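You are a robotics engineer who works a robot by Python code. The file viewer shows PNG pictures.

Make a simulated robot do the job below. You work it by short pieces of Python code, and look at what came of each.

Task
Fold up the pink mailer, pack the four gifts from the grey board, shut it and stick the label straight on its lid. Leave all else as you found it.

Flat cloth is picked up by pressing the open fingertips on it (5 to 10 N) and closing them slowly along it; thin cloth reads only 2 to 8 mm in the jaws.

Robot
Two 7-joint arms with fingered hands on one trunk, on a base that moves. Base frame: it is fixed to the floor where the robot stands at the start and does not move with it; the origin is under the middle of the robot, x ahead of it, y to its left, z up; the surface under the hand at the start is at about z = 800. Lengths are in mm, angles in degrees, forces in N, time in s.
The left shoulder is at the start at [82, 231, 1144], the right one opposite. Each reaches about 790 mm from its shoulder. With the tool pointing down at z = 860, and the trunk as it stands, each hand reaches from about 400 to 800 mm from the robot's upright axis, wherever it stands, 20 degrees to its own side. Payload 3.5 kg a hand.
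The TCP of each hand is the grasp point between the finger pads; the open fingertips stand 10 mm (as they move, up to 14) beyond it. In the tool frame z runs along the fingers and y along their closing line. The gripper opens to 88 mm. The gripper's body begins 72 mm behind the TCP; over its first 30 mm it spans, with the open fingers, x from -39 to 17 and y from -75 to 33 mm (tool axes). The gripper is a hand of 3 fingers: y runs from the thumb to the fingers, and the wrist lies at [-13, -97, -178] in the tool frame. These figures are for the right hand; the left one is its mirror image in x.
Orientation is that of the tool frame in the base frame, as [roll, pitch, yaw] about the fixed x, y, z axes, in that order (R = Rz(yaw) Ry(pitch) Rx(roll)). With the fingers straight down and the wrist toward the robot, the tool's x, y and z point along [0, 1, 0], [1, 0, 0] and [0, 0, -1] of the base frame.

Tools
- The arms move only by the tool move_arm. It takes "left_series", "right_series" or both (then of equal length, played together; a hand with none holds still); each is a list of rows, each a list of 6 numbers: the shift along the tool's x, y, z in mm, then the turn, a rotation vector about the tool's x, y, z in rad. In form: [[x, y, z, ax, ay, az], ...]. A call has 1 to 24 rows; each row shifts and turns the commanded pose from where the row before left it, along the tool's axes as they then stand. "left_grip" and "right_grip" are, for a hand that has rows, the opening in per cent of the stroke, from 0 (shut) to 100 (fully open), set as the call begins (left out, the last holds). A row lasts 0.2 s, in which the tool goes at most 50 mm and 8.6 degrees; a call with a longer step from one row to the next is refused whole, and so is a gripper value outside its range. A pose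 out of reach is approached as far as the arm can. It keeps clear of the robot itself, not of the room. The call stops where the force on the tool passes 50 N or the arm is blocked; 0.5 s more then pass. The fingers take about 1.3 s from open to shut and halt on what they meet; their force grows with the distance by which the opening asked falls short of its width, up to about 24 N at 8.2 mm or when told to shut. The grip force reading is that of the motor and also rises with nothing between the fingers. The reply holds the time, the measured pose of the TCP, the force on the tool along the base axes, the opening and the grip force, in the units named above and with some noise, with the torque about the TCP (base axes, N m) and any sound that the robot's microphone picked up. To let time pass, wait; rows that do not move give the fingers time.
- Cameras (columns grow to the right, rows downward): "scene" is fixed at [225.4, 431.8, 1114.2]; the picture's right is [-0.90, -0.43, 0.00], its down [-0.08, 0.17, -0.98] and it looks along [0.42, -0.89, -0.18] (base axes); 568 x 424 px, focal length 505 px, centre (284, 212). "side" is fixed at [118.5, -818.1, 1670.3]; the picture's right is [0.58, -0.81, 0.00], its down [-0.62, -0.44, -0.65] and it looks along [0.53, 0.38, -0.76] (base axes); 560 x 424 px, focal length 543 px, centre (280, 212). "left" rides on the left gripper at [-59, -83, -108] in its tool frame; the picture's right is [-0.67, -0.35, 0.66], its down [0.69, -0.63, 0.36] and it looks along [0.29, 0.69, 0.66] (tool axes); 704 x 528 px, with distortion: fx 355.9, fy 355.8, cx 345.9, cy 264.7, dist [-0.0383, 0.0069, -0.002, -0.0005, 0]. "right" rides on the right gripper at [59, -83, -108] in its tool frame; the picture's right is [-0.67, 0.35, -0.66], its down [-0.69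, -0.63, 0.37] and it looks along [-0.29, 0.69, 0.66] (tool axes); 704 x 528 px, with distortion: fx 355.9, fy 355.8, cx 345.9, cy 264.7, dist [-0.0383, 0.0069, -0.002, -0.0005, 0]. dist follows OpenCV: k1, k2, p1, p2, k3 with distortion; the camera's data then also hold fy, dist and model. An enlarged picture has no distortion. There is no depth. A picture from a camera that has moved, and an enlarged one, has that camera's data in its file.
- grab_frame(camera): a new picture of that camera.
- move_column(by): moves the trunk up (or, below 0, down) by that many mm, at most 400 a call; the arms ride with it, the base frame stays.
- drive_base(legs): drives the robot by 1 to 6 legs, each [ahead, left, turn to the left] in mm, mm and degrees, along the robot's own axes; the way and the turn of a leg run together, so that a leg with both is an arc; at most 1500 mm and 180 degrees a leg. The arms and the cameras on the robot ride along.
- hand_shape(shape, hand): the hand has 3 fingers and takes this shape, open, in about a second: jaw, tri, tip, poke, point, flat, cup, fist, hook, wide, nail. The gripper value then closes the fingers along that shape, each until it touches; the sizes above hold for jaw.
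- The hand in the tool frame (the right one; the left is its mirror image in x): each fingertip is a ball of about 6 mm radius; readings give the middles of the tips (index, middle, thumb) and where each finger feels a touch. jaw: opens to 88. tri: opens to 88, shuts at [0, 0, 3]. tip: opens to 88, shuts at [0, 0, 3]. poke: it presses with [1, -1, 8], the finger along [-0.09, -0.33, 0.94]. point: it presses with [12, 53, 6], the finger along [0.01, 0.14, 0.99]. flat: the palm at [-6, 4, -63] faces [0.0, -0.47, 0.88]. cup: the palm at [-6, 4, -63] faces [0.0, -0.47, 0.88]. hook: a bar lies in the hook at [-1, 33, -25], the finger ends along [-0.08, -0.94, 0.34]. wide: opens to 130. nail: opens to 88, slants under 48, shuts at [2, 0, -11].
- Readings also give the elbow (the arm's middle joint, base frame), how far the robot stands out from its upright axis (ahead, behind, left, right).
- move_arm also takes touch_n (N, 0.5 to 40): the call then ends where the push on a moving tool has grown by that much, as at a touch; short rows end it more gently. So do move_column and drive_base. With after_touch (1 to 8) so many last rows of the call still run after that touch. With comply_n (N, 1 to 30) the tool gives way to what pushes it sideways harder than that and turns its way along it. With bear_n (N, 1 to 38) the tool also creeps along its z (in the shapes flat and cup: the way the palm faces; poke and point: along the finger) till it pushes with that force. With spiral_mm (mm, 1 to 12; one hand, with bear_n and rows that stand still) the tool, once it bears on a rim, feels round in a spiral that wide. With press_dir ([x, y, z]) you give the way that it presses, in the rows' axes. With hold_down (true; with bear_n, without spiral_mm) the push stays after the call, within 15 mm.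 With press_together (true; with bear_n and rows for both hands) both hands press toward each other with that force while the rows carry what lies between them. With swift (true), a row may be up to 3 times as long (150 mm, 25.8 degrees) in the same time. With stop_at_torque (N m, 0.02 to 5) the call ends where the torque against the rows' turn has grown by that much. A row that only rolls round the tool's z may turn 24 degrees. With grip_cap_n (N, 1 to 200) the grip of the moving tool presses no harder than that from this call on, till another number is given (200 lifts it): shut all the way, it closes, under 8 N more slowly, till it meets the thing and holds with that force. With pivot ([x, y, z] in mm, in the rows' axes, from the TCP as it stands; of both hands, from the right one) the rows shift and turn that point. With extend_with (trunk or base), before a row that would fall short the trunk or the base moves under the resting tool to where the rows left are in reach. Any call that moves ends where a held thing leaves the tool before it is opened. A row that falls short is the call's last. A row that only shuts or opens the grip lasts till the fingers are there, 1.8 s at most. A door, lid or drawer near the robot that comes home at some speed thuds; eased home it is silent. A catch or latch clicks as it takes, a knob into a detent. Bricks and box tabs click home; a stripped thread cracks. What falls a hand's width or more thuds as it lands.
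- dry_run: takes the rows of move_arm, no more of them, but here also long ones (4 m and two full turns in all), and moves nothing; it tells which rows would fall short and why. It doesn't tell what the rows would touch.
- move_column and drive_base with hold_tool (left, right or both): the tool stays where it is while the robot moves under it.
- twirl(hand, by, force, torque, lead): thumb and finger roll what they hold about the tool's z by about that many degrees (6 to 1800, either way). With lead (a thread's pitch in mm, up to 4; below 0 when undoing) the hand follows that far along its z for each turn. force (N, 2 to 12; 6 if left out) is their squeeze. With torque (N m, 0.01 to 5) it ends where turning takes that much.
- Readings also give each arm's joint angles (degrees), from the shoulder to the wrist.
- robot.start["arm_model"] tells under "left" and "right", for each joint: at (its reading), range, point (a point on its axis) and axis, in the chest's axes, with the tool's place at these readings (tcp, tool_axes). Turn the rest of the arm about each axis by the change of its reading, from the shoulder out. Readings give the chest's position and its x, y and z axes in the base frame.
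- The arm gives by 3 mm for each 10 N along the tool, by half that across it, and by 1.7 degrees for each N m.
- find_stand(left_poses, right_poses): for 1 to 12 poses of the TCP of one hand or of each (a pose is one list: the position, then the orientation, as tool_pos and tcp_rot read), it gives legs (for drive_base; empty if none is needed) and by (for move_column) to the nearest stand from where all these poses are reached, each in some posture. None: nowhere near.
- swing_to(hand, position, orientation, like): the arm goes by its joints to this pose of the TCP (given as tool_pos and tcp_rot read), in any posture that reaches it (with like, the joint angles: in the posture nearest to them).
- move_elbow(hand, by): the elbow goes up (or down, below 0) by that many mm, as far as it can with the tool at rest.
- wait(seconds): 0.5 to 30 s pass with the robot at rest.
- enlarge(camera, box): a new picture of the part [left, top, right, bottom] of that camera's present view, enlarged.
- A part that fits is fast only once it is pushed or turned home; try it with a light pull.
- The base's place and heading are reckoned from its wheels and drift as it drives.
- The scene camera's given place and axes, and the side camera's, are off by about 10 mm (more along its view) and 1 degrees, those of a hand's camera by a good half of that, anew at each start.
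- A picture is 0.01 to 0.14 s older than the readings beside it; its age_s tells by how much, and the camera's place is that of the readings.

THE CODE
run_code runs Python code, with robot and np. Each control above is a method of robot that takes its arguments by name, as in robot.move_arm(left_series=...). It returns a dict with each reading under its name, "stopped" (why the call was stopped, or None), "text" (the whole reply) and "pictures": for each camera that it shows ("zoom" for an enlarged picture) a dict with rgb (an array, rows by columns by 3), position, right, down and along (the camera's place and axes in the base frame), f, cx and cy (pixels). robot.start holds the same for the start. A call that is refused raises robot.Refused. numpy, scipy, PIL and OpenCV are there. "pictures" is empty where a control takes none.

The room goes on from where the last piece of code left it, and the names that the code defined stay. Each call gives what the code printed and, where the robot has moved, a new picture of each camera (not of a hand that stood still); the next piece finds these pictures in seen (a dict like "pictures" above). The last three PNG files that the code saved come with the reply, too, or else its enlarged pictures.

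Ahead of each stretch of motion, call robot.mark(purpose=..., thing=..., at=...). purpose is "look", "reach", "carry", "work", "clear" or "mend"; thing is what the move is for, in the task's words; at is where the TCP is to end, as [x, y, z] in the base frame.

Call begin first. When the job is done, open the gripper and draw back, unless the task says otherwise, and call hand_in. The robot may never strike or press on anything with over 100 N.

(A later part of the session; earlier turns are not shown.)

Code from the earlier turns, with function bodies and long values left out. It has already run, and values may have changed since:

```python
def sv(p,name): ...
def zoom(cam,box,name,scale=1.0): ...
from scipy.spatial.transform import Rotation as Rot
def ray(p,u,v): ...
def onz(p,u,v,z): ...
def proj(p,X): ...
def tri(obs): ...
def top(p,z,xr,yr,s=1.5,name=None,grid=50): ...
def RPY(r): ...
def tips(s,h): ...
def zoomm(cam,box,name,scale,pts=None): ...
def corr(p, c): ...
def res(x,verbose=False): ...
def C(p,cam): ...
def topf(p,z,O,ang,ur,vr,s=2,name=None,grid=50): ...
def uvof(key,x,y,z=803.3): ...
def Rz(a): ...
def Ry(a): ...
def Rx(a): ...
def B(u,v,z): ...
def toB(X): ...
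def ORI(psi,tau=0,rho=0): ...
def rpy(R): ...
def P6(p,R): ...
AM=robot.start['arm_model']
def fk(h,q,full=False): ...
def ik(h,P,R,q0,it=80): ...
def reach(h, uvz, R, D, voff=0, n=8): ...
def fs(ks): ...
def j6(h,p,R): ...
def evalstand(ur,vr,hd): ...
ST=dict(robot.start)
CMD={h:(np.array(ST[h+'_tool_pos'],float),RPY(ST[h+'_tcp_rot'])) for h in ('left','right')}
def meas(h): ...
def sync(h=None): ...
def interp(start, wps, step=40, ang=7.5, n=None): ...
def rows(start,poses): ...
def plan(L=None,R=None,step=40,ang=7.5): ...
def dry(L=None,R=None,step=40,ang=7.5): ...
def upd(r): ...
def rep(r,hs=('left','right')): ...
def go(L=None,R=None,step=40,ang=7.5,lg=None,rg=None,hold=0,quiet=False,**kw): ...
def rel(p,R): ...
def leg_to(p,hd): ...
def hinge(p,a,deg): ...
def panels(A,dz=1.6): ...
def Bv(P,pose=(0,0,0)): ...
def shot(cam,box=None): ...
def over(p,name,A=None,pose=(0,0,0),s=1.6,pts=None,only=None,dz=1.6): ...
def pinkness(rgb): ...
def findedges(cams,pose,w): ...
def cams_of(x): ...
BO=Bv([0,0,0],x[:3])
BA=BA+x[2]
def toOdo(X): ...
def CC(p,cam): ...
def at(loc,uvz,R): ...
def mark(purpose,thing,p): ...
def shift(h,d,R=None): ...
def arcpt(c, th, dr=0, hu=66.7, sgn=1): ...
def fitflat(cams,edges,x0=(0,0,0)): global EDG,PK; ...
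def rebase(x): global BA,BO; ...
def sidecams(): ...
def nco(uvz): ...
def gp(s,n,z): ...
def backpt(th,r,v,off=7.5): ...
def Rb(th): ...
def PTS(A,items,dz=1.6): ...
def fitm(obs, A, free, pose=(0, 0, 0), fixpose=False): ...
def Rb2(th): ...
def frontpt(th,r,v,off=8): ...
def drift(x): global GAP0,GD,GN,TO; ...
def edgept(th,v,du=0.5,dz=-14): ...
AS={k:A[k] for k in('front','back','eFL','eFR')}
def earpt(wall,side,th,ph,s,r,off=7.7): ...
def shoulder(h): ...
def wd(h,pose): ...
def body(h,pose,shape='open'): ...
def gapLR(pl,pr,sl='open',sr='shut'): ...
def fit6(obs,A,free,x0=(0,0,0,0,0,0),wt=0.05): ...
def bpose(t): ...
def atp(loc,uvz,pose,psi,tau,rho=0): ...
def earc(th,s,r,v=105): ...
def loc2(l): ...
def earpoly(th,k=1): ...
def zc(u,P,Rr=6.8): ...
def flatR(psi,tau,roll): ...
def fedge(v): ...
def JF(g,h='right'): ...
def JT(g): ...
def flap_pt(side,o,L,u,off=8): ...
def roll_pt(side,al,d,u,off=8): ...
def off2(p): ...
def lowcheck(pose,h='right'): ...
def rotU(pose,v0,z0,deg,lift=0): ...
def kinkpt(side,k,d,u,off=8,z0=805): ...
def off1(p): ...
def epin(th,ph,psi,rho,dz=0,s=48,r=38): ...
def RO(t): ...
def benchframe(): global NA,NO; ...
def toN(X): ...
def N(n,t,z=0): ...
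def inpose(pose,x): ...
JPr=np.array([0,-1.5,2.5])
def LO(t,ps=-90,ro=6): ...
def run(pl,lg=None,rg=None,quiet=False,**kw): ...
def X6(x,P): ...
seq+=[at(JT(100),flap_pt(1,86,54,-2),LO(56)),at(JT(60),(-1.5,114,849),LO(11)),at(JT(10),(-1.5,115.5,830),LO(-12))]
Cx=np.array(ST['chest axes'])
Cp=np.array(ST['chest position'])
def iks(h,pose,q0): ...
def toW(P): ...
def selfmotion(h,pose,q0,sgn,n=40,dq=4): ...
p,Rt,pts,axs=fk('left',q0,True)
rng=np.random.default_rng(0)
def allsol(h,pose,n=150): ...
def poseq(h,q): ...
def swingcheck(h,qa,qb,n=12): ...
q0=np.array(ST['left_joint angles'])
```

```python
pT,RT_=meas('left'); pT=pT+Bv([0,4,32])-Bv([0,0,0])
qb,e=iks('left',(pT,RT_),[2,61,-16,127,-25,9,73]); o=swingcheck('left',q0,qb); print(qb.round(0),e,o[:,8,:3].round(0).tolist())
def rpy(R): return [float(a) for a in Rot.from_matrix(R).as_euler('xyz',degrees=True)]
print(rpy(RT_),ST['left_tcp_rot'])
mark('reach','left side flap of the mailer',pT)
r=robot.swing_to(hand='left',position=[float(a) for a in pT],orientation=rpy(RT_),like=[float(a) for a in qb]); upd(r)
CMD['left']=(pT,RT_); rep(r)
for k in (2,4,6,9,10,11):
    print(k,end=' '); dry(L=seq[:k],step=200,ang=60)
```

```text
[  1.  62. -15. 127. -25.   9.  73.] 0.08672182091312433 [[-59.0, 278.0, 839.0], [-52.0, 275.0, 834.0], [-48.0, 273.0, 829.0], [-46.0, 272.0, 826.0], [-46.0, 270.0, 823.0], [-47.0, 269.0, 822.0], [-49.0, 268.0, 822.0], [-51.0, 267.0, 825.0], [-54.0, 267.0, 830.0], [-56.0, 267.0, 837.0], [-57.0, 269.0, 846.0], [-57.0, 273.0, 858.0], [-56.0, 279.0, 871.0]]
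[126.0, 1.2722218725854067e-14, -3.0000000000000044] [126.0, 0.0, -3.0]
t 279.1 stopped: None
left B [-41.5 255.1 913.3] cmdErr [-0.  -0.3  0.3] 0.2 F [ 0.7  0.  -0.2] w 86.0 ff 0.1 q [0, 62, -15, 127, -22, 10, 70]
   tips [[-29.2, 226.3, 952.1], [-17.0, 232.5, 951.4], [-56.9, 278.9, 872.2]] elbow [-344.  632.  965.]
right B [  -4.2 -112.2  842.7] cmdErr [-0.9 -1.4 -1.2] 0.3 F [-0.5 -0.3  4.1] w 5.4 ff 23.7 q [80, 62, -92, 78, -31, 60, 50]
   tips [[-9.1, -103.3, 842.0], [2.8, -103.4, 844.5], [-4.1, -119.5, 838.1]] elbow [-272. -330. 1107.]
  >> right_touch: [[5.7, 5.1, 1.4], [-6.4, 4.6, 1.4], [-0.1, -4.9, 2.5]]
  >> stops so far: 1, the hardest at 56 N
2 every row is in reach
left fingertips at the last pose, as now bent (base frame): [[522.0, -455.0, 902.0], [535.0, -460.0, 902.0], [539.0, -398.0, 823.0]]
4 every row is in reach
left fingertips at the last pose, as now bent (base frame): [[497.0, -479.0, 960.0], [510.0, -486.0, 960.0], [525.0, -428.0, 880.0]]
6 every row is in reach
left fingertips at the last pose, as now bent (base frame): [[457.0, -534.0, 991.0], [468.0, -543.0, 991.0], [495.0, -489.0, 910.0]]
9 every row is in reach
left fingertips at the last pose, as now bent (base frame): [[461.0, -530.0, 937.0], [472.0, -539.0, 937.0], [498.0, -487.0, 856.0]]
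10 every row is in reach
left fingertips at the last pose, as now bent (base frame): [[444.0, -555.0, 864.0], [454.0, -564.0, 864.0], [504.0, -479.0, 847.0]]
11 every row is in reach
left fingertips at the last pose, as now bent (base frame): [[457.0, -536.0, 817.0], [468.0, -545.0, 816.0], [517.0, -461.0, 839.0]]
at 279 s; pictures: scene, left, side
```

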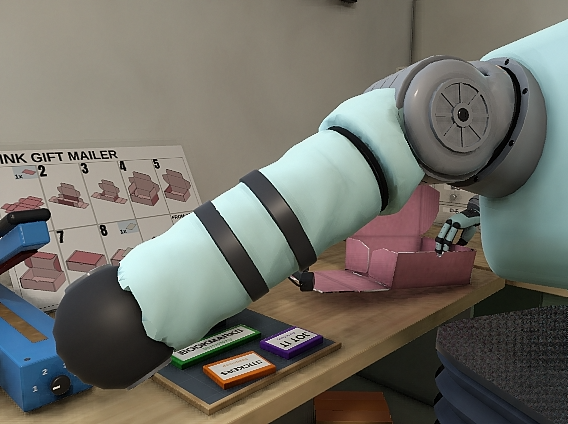

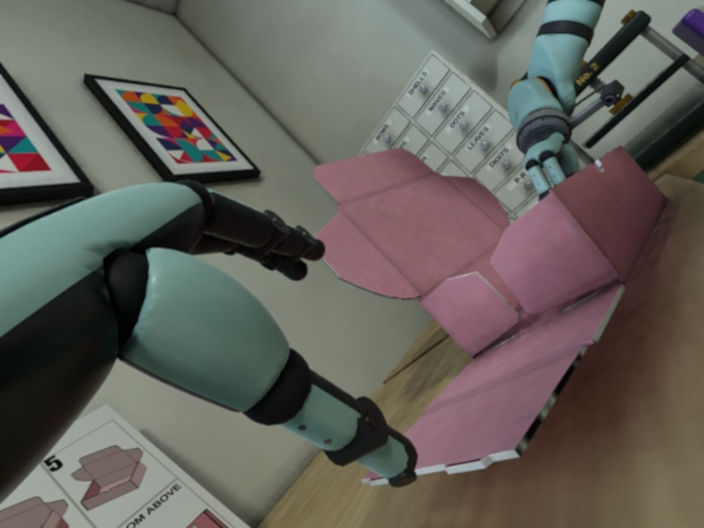

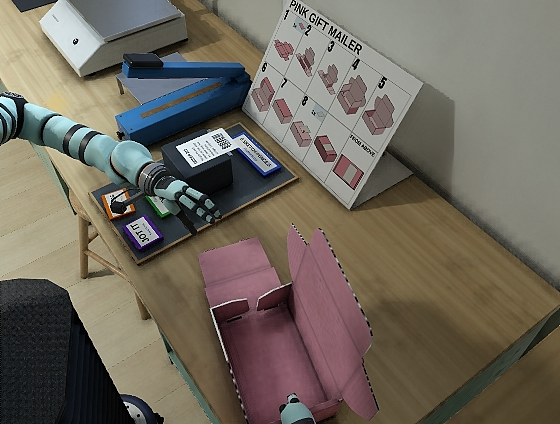

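```python
b=shot('side')
print('disp',[toN(onz(b,px,py,z)).round(0).tolist() for px,py,z in ((199,198,809),(232,186,809))])
LUa=at(JT(100),(-46,264,829),LO(53,-58,-2)); LU=at(JT(100),(-24,215,818),LO(53,-60,-2))
for P in (LUa,LU): print(toN(body('left',P,'open')[0][:3]).round(0).tolist())
mark('reach','left side flap of the mailer',LU[0])
r=go(L=[LUa,LU],step=16)
rep(r,['right'])
l=shot('left'); over(l,'a.png',s=1.3)
```

```text
disp [[694.0, 7.0, 809.0], [771.0, -5.0, 809.0]]
[[543.0, -47.0, 870.0], [596.0, 34.0, 899.0], [609.0, -32.0, 901.0]]
[[554.0, -97.0, 859.0], [611.0, -18.0, 888.0], [621.0, -85.0, 890.0]]
t 280.9 stopped: None
left B [ -8.6 191.8 857.8] cmdErr [ 1.1  1.4 -1.3] 0.4 F [0.2 4.9 1.3] w 88.1 ff 0.0 q [17, 53, -32, 113, -25, 12, 68]
   tips [[2.2, 161.7, 896.0], [14.8, 166.9, 895.1], [-23.0, 219.4, 815.9]] elbow [-284.  588.  927.]
  >> left_touch: [-, -, [-7.8, -32.1, -37.3]]
  >> right_touch: [[4.6, 4.7, 2.0], [-7.7, 6.3, 1.6], [-0.4, -4.6, 3.3]]
  >> left joints allow a turn about the tool's z of: [220.0, -120.0]
  >> stops so far: 1, the hardest at 56 N
t 280.9 stopped: None
right B [  -4.4 -113.2  842.6] cmdErr [-1.  -2.4 -1.3] 0.2 F [-0.4 -2.2  3.9] w 5.9 ff 24.1 q [80, 62, -92, 78, -31, 60, 50]
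   tips [[-9.2, -104.3, 841.9], [2.6, -104.3, 844.5], [-4.2, -120.4, 838.0]] elbow [-271. -332. 1105.]
  >> left_touch: [-, -, [-7.8, -32.1, -37.3]]
  >> right_touch: [[4.6, 4.7, 2.0], [-7.7, 6.3, 1.6], [-0.4, -4.6, 3.3]]
  >> left joints allow a turn about the tool's z of: [220.0, -120.0]
  >> stops so far: 1, the hardest at 56 N
at 281 s; pictures: scene, left, side, a.png
```

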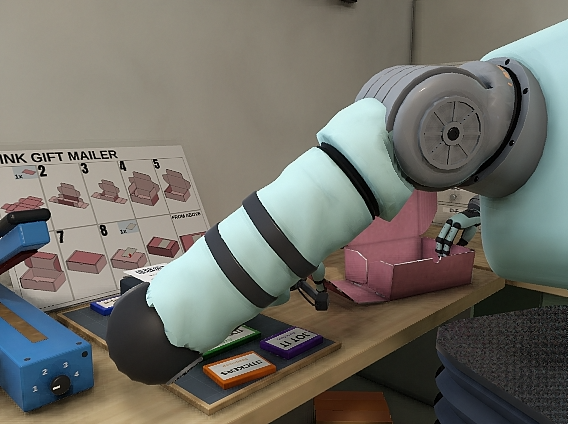

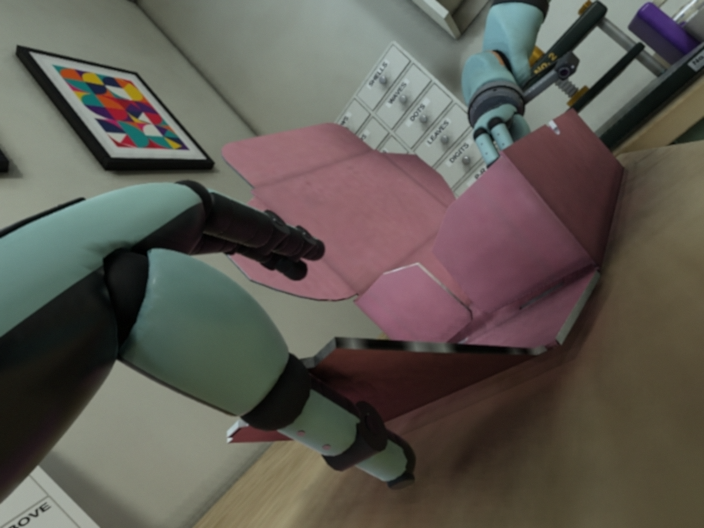

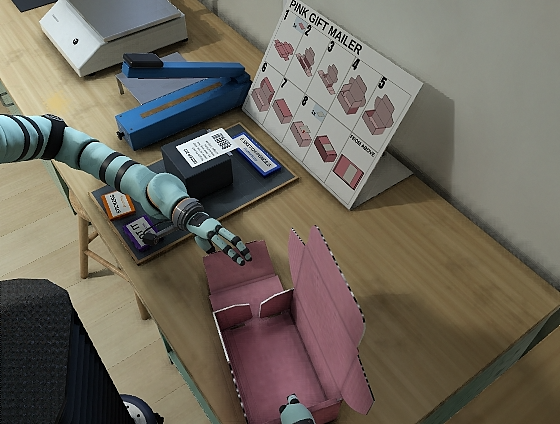

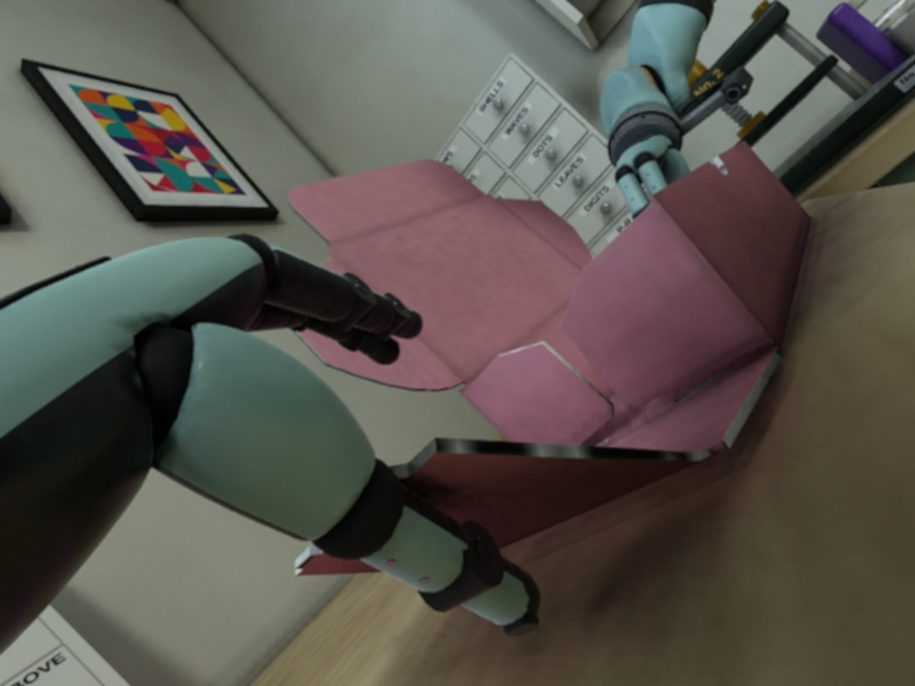

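```python
RH=ORI(35,2,-3)
p,Rc=CMD['right']
W=[(p+Bv([-3,-8,30])-Bv([0,0,0]),Rc),(B(-6,-112,899),ORI(80,14,-8)),(B(-3,-60,896),ORI(55,7,-5)),(B(0,-28,870),ORI(42,4,-4)),(B(0,-25,836),RH)]
pl={'right':interp(CMD['right'],W,30,7.5)}
pL,RLc=CMD['left']; pl['left']=interp(CMD['left'],[(pL+Bv([-2,5,4])-Bv([0,0,0]),RLc)])
d=run(dict(pl),dry=True); print(gapLR(CMD['left'],W[-1],'open','shut'))
if d['text'].startswith('every'):
    mark('reach','floor of the mailer',W[-1][0])
    r=run(pl,rg=28)
    A=dict(AS); A.update(oL=5,sL=15,iL=15)
    b=shot('side',[120,180,400,424]); over(b,'b.png',A,s=2,only=['front','floor','back','oL','iL','slot','oR'])
    l=shot('left'); over(l,'a.png',A,s=1.3,only=['front','oL','iL'])
```

```text
12 every row is in reach
left fingertips at the last pose, as now bent (base frame): [[525.0, -451.0, 901.0], [539.0, -455.0, 900.0], [537.0, -391.0, 822.0]]
right fingertips at the last pose, as now bent (base frame): [[421.0, -603.0, 831.0], [422.0, -615.0, 832.0], [405.0, -608.0, 832.0]]
(149, (np.int64(6), np.int64(4)))
t 283.8 stopped: None
right B [  1.1 -30.7 838.5] cmdErr [ 1.1 -5.7  2.5] 0.4 F [ -0.5 -17.6   8.1] w 25.4 ff 0.0 q [124, 40, -142, 108, -2, -17, 137]
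   tips [[13.3, -16.8, 835.9], [20.5, -28.4, 836.5], [-13.1, -47.4, 836.1]] elbow [-199. -198. 1259.]
left B [-10.3 199.7 861.9] cmdErr [ 1.4  4.4 -1.2] 1.6 F [-0.9 14.5  2.4] w 82.0 ff 0.1 q [17, 56, -31, 115, -24, 10, 69]
   tips [[0.7, 168.8, 899.4], [13.3, 174.1, 898.6], [-25.0, 237.7, 817.1]] elbow [-284.  597.  936.]
  >> left_touch: [-, -, [4.1, -67.2, -0.3]]
  >> right_touch: [-, -, [-3.5, -20.6, 2.0]]
  >> left joints allow a turn about the tool's z of: [220.0, -120.0]
  >> right joints allow a turn about the tool's z of: [70.0, -360.0]
  >> stops so far: 1, the hardest at 56 N
at 284 s; pictures: scene, right, left, side, b.png, a.png
```

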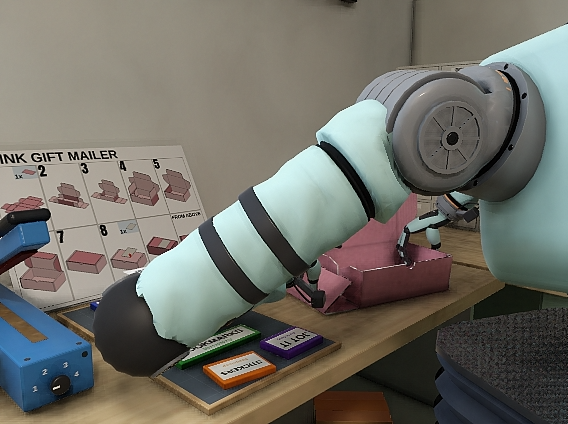

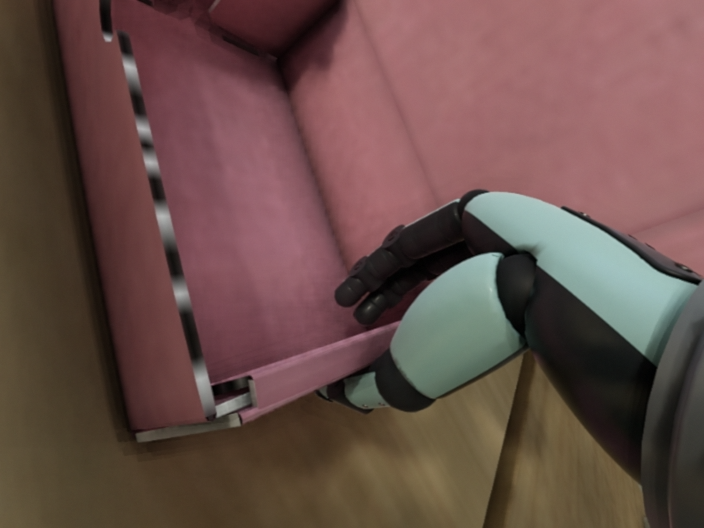

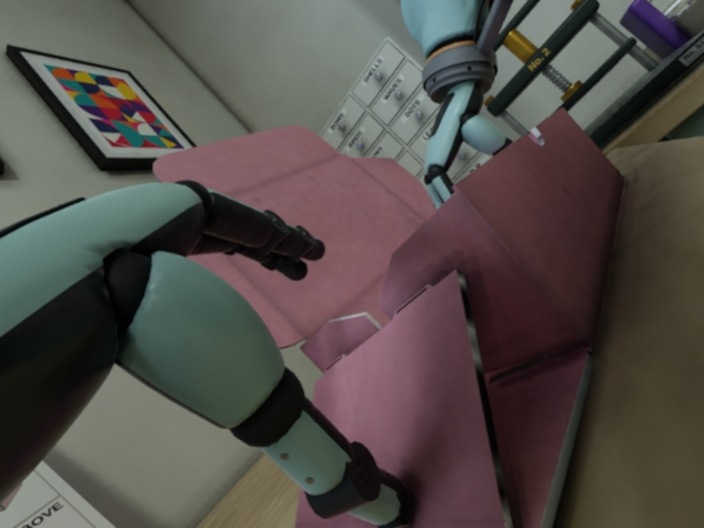

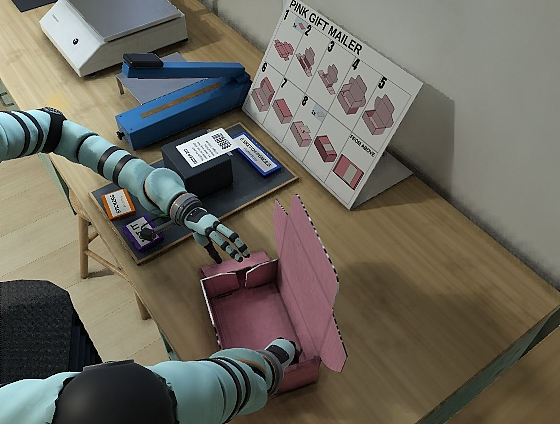

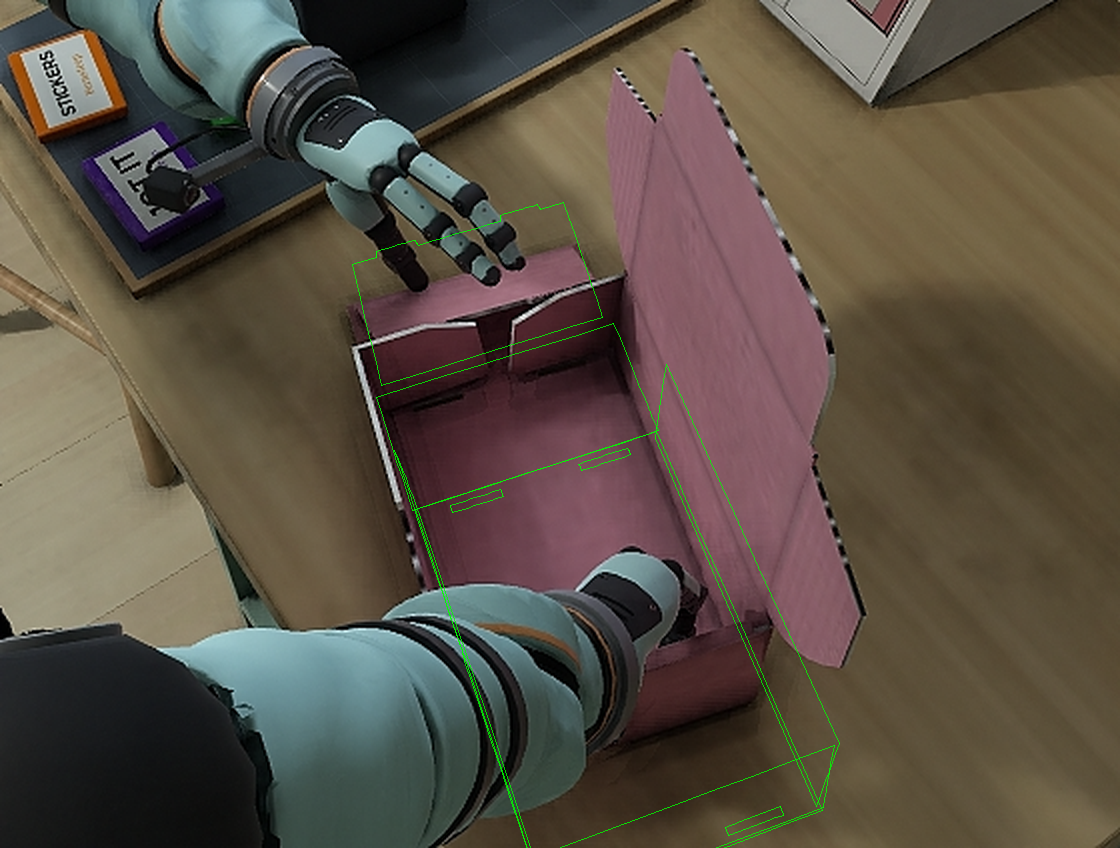

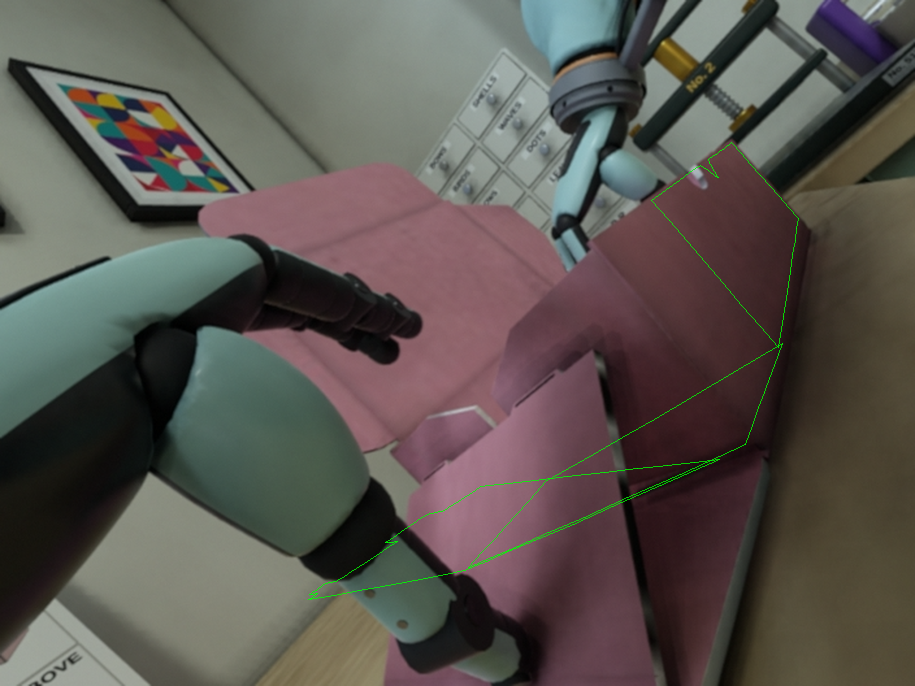

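```python
c=shot('right')
A=dict(AS); A.update(oL=0,sL=70,iL=70)
obs=[(l,1.3,[(('front',-135.3,105,-1),(592,246)),(('front',-66.7,105,-1),(765,455)),(('front',-135.3,-105,-1),(736,142)),(('front',-66.7,-105,-1),(808,232)),(('iL',-60.7,250.5,-1),(597,352))]),
(b,2,[(('front',-135.3,105,-1),(353,347)),(('back',135.5,105,0),(625,274)),(('floor',-49.1,101.5),(414,408)),(('floor',-21.6,101.5),(466,394)),(('oR',68,-108,-1),(756,703)),(('oR',68,-177.3,-1),(772,625)),(('iL',63.3,183.6,-1),(575,246))]),
(c,1,[(('oR',-68,-108,-1),(138,441)),(('oR',-68,-177.3,-1),(241,424))])]
x,A=fit6(obs,A,['front','back','oL','sL','iL'],x0=np.array([0,68,0,0,0,0.]),wt=0.01)
over(l,'a.png',A,pose=x[:3],s=1.3,only=['front','oL','iL','eFL','eBL'])
over(c,'c.png',A,pose=x[:3],s=1.3,only=['front','oR','iR','floor'])
print(X6(x,PTS(A,[('iL',0,250.5,0),('iL',0,183.6,0),('oL',0,177.3,0),('floor',-67,-108,-1),('floor',67,-108,-1),('floor',-67,108,-1),('floor',67,108,-1)])).round(1))
print(toN(Bv([0,0,0],x[:3])))
```

```text
pose [-3.09, 64.1, -1.81, 0.28, 0.74, -1.3] {'front': 83.4, 'back': 87.4, 'oL': 5.6, 'sL': 152.1, 'iL': -10.9} res [1.5, 1.8, 2.3, 3.1, 0.2, 0.3, 0.3, 1.3, 0.1, 2.3, 4.7, 0.5, 0.6, 2.4]
[[  1.1 178.9 846.7]
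 [  2.5 235.1 810.4]
 [  2.6 240.9 808.1]
 [-73.5 -41.7 799.1]
 [ 60.5 -46.  797.4]
 [-66.6 174.2 800.2]
 [ 67.3 169.9 798.5]]
[ 615.8 -339.9    0. ]
at 284 s; pictures: a.png, c.png
```

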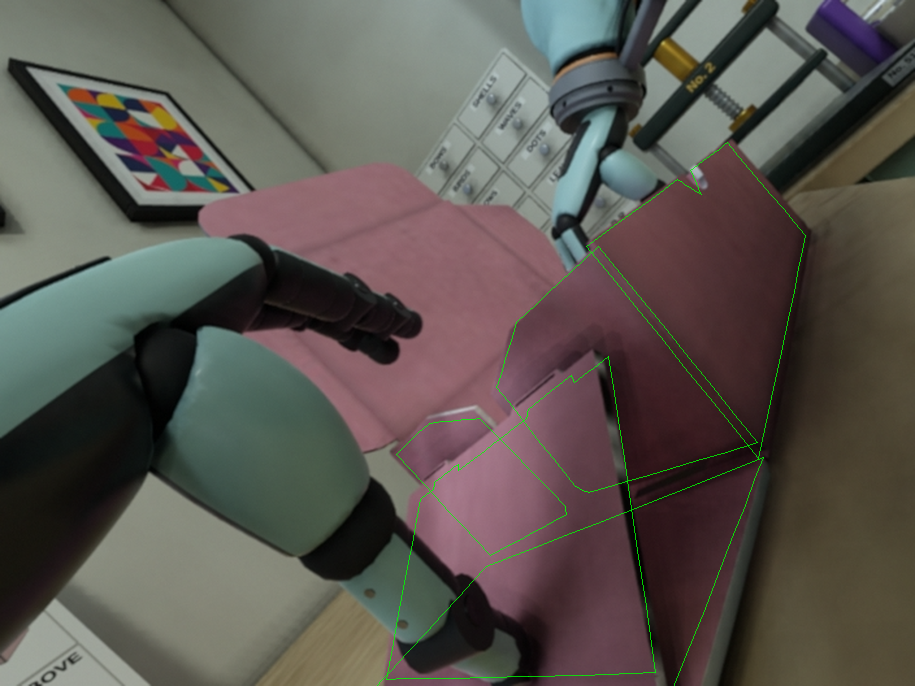

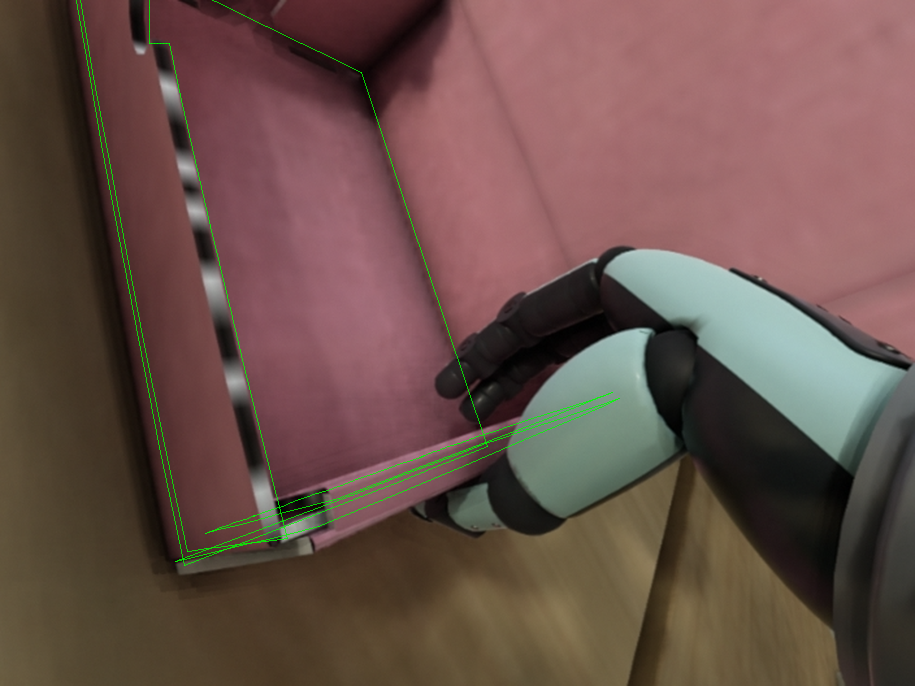

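```python
p,Rc=CMD['right']; Rn=ORI(42,4,-4)
W=[(B(-2,-62,838),Rn),(B(-4,-106,838),Rn),(B(-4,-100,850),Rn),(B(-4,-98,900),Rn)]
pl={'right':interp(CMD['right'],W[:2],12)+interp(W[1],W[2:],26)}
d=run(dict(pl),dry=True)
if d['text'].startswith('every'):
    mark('mend','pink mailer',W[-1][0])
    r=run(pl,rg=62); rep(r,['left'])
    A=dict(AS); A.update(oL=0,sL=50,iL=30)
    b=shot('side',[120,180,400,424]); over(b,'b.png',A,s=2,only=['front','floor','back','oL','iL','slot','oR'])
    l=shot('left'); over(l,'a.png',A,s=1.3,only=['front','oL','iL'])
    c=shot('right'); over(c,'c.png',A,s=1.3,only=['front','oR','floor','back'])
```

```text
11 every row is in reach
right fingertips at the last pose, as now bent (base frame): [[384.0, -658.0, 896.0], [386.0, -672.0, 897.0], [346.0, -674.0, 895.0]]
t 286.7 stopped: None
right B [ -5.6 -99.2 895.4] cmdErr [-1.6 -1.2 -4.6] 0.3 F [-0.4 -0.   0. ] w 55.0 ff 0.1 q [128, 59, -141, 110, -14, -1, 124]
   tips [[15.7, -73.7, 894.4], [24.1, -83.3, 895.0], [-31.4, -120.6, 890.7]] elbow [-257. -269. 1279.]
  >> right joints allow a turn about the tool's z of: [10.0, -360.0]
  >> stops so far: 1, the hardest at 56 N
t 286.7 stopped: None
left B [ -9.9 194.9 860.9] cmdErr [ 1.8 -0.4 -2.2] 0.2 F [0.9 0.1 0.1] w 82.3 ff 0.0 q [16, 55, -31, 115, -25, 11, 68]
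   tips [[1.2, 164.9, 899.1], [13.8, 170.2, 898.2], [-25.1, 220.3, 820.4]] elbow [-284.  594.  925.]
  >> right joints allow a turn about the tool's z of: [10.0, -360.0]
  >> stops so far: 1, the hardest at 56 N
at 287 s; pictures: scene, right, left, side, b.png, a.png, c.png
```

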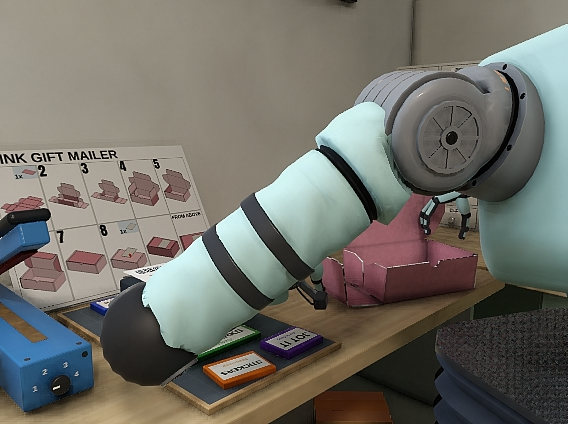

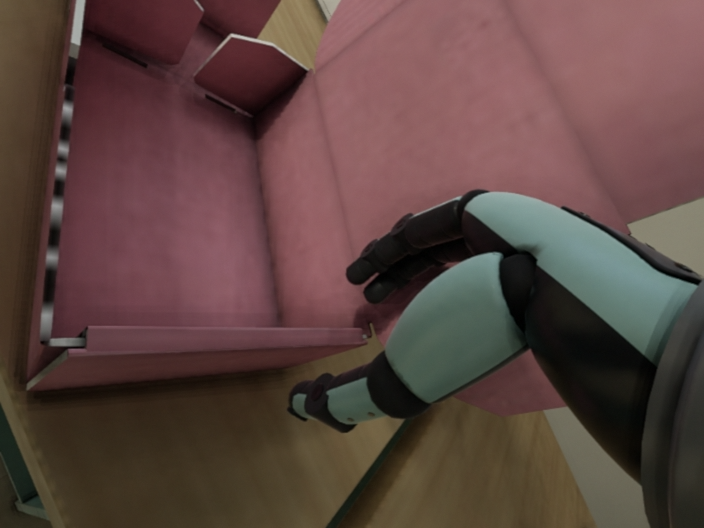

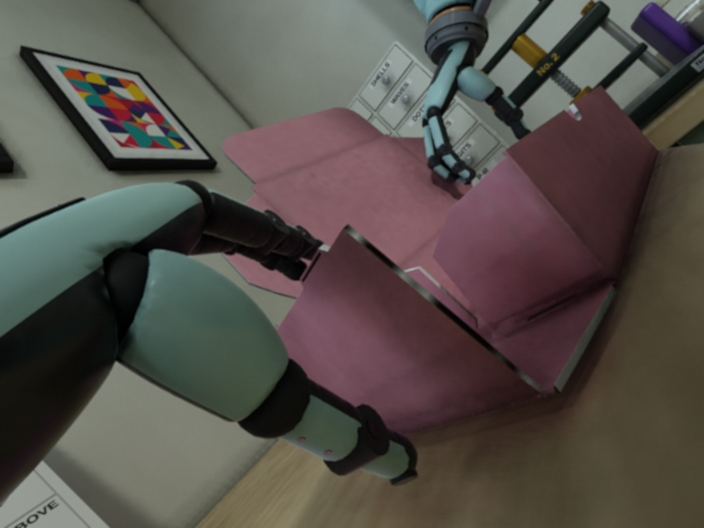

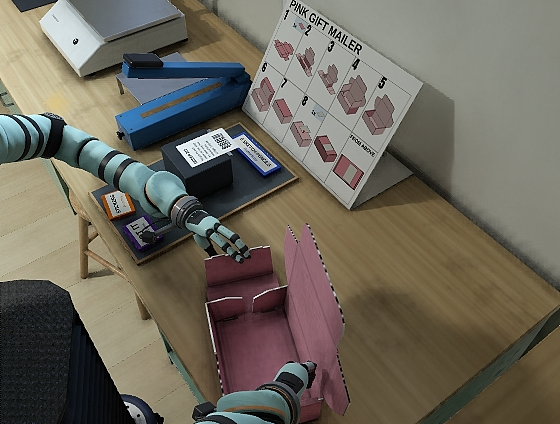

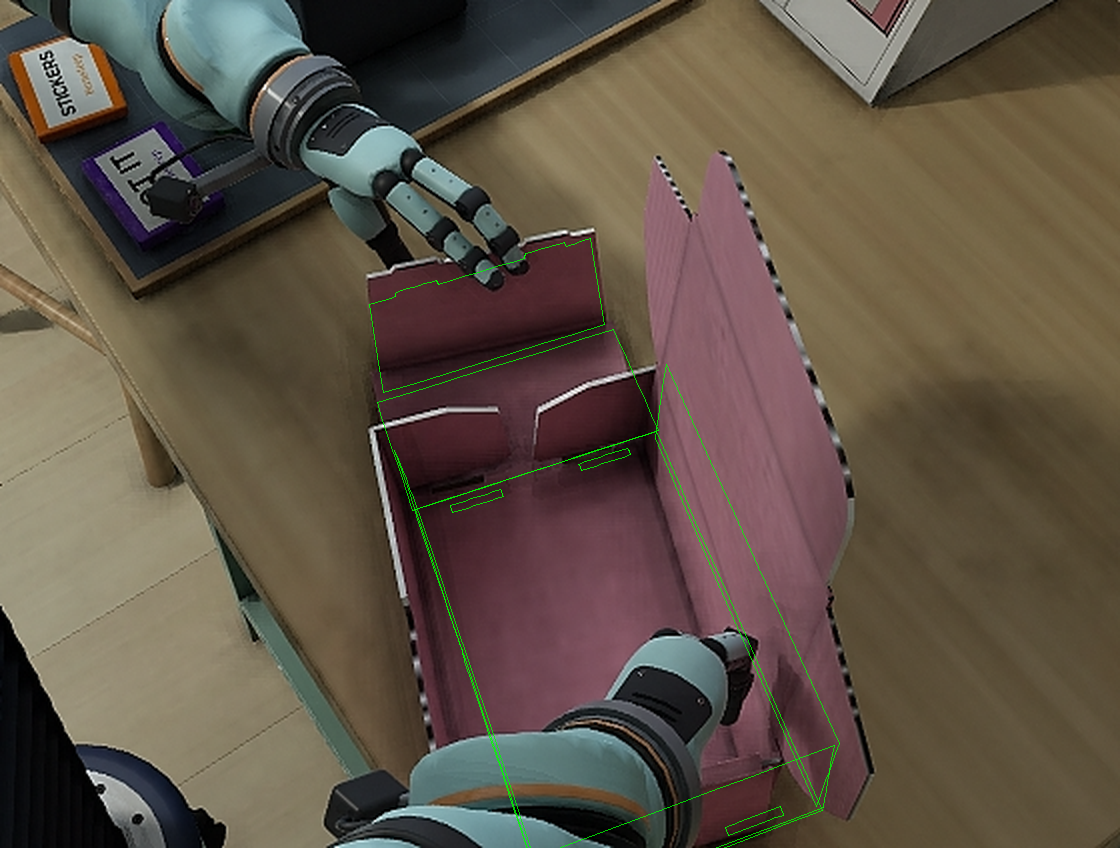

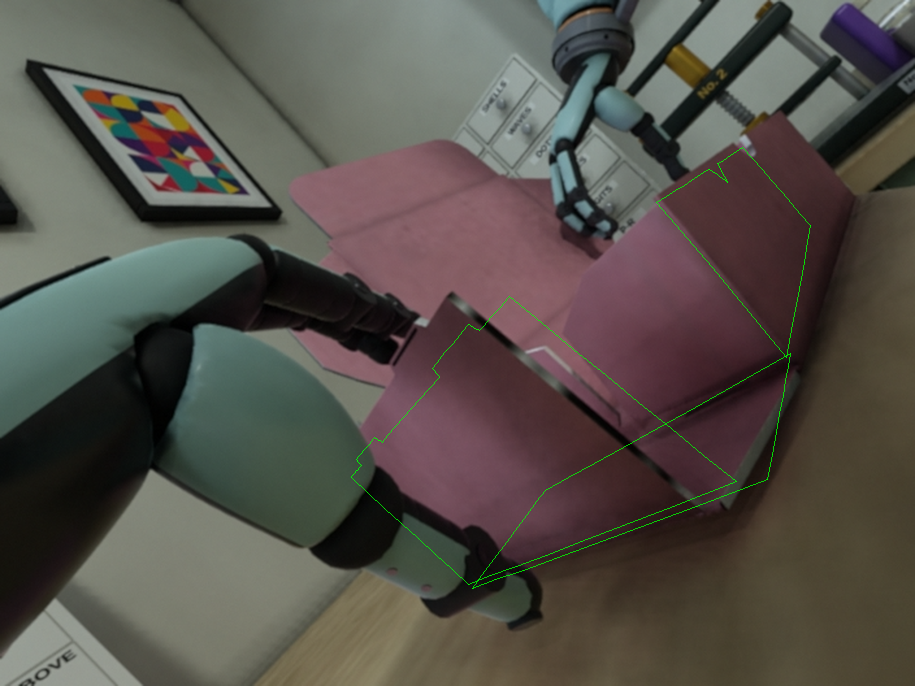

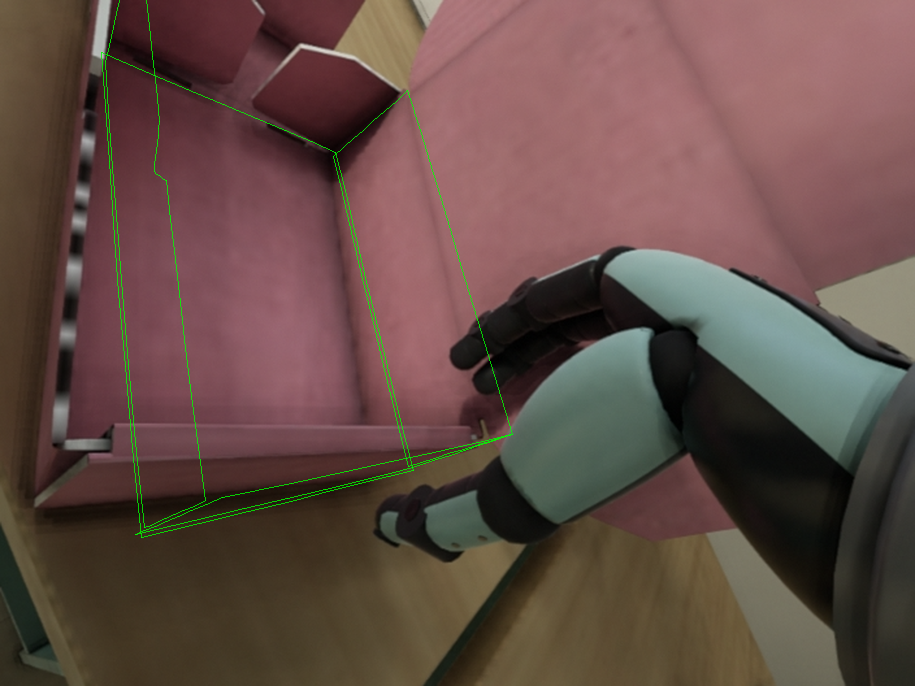

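```python
A=dict(AS); A.update(oL=0,sL=45,iL=30)
obs=[(l,1.3,[(('front',-135.3,105,-1),(657,195)),(('front',-135.3,-105,-1),(779,112)),(('front',-66.7,-105,-1),(854,195)),(('iL',-60.7,250.5,0),(452,293)),(('oL',-68,108,0),(797,372)),(('oL',-68,177.3,0),(724,506))]),
(b,2,[(('front',-135.3,105,-1),(369,429)),(('back',135.5,105,0),(656,365)),(('floor',-49.1,101.5),(431,493)),(('floor',-21.6,101.5),(483,479)),(('iL',-60.7,250.5,0),(367,275)),(('iL',60.7,250.5,0),(595,230)),(('oR',68,-177.3,-1),(779,764))]),
(c,1.3,[(('oR',-68,-108,-1),(36,506)),(('oR',-68,-177.3,-1),(90,461)),(('back',135.5,105,0),(406,90)),(('floor',65,104),(334,152))])]
x,A=fit6(obs,A,['front','back','oL','sL','iL'],x0=np.array([-15,10,-5,0,0,0.]),wt=0.03)
over(l,'a.png',A,pose=x[:3],s=1.3,only=['front','oL','iL'])
over(c,'c.png',A,pose=x[:3],s=1.3,only=['front','oR','iR','floor','back'])
rebase(x[:3]); AS.update(A)
print(PTS(A,[('iL',0,250.5,0),('iL',0,183.6,0),('oL',0,177.3,0)]).round(1))
print(toN(BO),BA-NA, toN(B(-68,-110,0)), toB(tips(ST,'left')),toB(tips(ST,'right')))
```

```text
pose [-15.16, 8.58, -5.85, -0.26, -0.63, 1.42] {'front': 85.3, 'back': 84.9, 'oL': 6.2, 'sL': 65.4, 'iL': 10.7} res [1.0, 1.3, 0.7, 0.4, 2.1, 0.4, 1.8, 1.8, 2.5, 2.3, 1.1, 0.9, 0.8, 2.9, 0.5, 3.1, 3.0]
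[[  0.  187.8 881.5]
 [  0.  178.9 815.2]
 [  0.  176.9 809.2]]
[ 589.5 -390.3    0. ] -21.149299826271157 [ 486.4 -468.4    0. ] [[  0.3 157.2 899.1]
 [ 12.3 163.8 898.2]
 [-31.5 209.6 820.4]] [[  39.   -78.7  894.4]
 [  48.4  -87.4  895. ]
 [  -3.  -130.2  890.7]]
at 287 s; pictures: a.png, c.png
```

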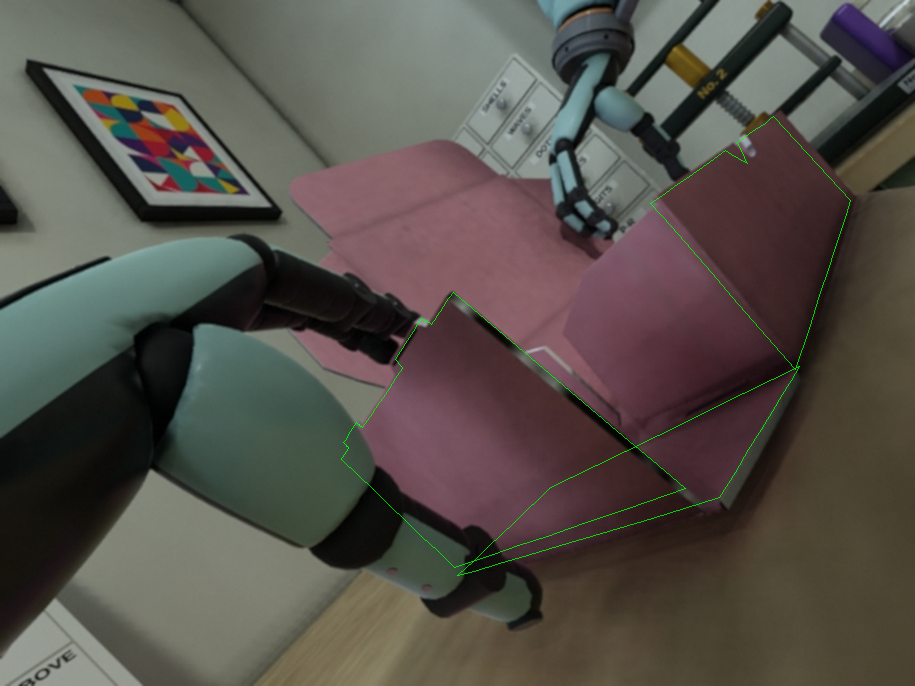

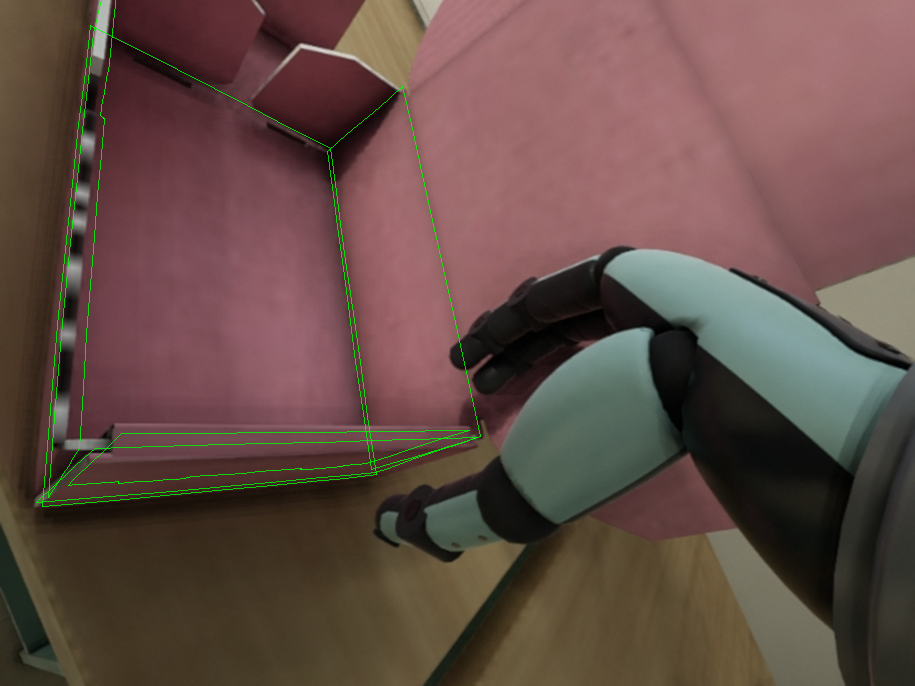

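```python
RH=ORI(58,3,-3)
WR=[(B(10,-55,898),ORI(54,4,-4)),(B(2,-28,872),RH),(B(0,-25,822),RH)]
LP=at(JPr,(-6,185,859),ORI(-88,9,4))
pl={'right':interp(CMD['right'],WR,30,7.5),'left':interp(CMD['left'],[LP],30,7.5)}
d=run(dict(pl),dry=True)
Cx=np.array(ST['chest axes']); Cp=np.array(ST['chest position'])
print(iks('right',WR[-1],ST['right_joint angles']),iks('left',LP,ST['left_joint angles']))
if d['text'].startswith('every'):
    mark('reach','floor and left inner wall of the mailer',WR[-1][0])
    r=run(pl,rg=26,lg=45)
    if not r['stopped']:
        p,Rc=CMD['right']; dn=[float(a) for a in Rc.T@np.array([0,0,-1.])]
        r=go(R=[(p,Rc)],hold=4,bear_n=16,press_dir=dn,hold_down=True); rep(r,['left'])
    b=shot('side',[120,180,400,424]); over(b,'b.png',AS,s=2,only=['front','floor','back','oL','iL','slot','oR'])
    l=shot('left'); over(l,'a.png',AS,s=1.3,only=['front','oL','iL'])
```

```text
8 every row is in reach
left fingertips at the last pose, as now bent (base frame): [[504.0, -463.0, 867.0], [514.0, -473.0, 866.0], [570.0, -390.0, 853.0]]
right fingertips at the last pose, as now bent (base frame): [[434.0, -577.0, 819.0], [438.0, -590.0, 819.0], [371.0, -599.0, 815.0]]
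(array([ 114.4,   46.4, -132.6,  105.2,  -15.5,   -6.4,  123.1]), np.float64(0.020542066021329457)) (array([  98.9,   68. , -109.5,  107. ,  -40. ,   23.9,  101.2]), np.float64(0.03372570664585935))
t 289.4 stopped: None
right B [  1.3 -27.1 818.1] cmdErr [ 1.3 -2.1 -3.9] 0.4 F [-0.5  0.5  0.3] w 22.2 ff 0.1 q [114, 47, -132, 106, -13, -8, 121]
   tips [[6.6, -9.8, 815.1], [19.7, -17.9, 816.6], [-9.1, -42.4, 813.9]] elbow [-165. -263. 1216.]
left B [ -5.  183.4 861.1] cmdErr [ 1.1 -0.5 -0.6] 0.1 F [-0.  -0.3  0.4] w 39.6 ff 0.1 q [99, 69, -110, 108, -40, 24, 101]
   tips [[-8.7, 157.0, 861.5], [5.5, 157.2, 862.9], [-6.0, 208.4, 854.1]] elbow [-154.  501. 1184.]
  >> left joints allow a turn about the tool's z of: [260.0, -110.0]
  >> right joints allow a turn about the tool's z of: [90.0, -300.0]
  >> stops so far: 1, the hardest at 56 N
t 290.5 stopped: None
right B [  1.3 -27.7 813.9] cmdErr [ 1.3 -2.7 -8.1] 0.4 F [-2.2 -1.7 16.2] w 23.3 ff 0.2 q [114, 46, -133, 105, -13, -7, 120]
   tips [[6.6, -10.4, 810.8], [19.6, -18.4, 812.3], [-7.3, -42.9, 811.8]] elbow [-160. -262. 1217.]
  >> right_touch: [-, -, [3.6, -21.2, 10.0]]
  >> right joints allow a turn about the tool's z of: [90.0, -300.0]
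  >> stops so far: 1, the hardest at 56 N
t 290.5 stopped: None
left B [ -6.5 184.2 861.7] cmdErr [-0.4  0.3  0. ] 0.2 F [ 0.   0.7 -0.2] w 39.6 ff 0.1 q [99, 68, -110, 108, -40, 24, 101]
   tips [[-10.2, 157.8, 862.1], [4.1, 158.0, 863.6], [-7.5, 209.2, 854.7]] elbow [-155.  499. 1180.]
  >> right_touch: [-, -, [3.6, -21.2, 10.0]]
  >> right joints allow a turn about the tool's z of: [90.0, -300.0]
  >> stops so far: 1, the hardest at 56 N
at 291 s; pictures: scene, right, left, side, b.png, a.png
```

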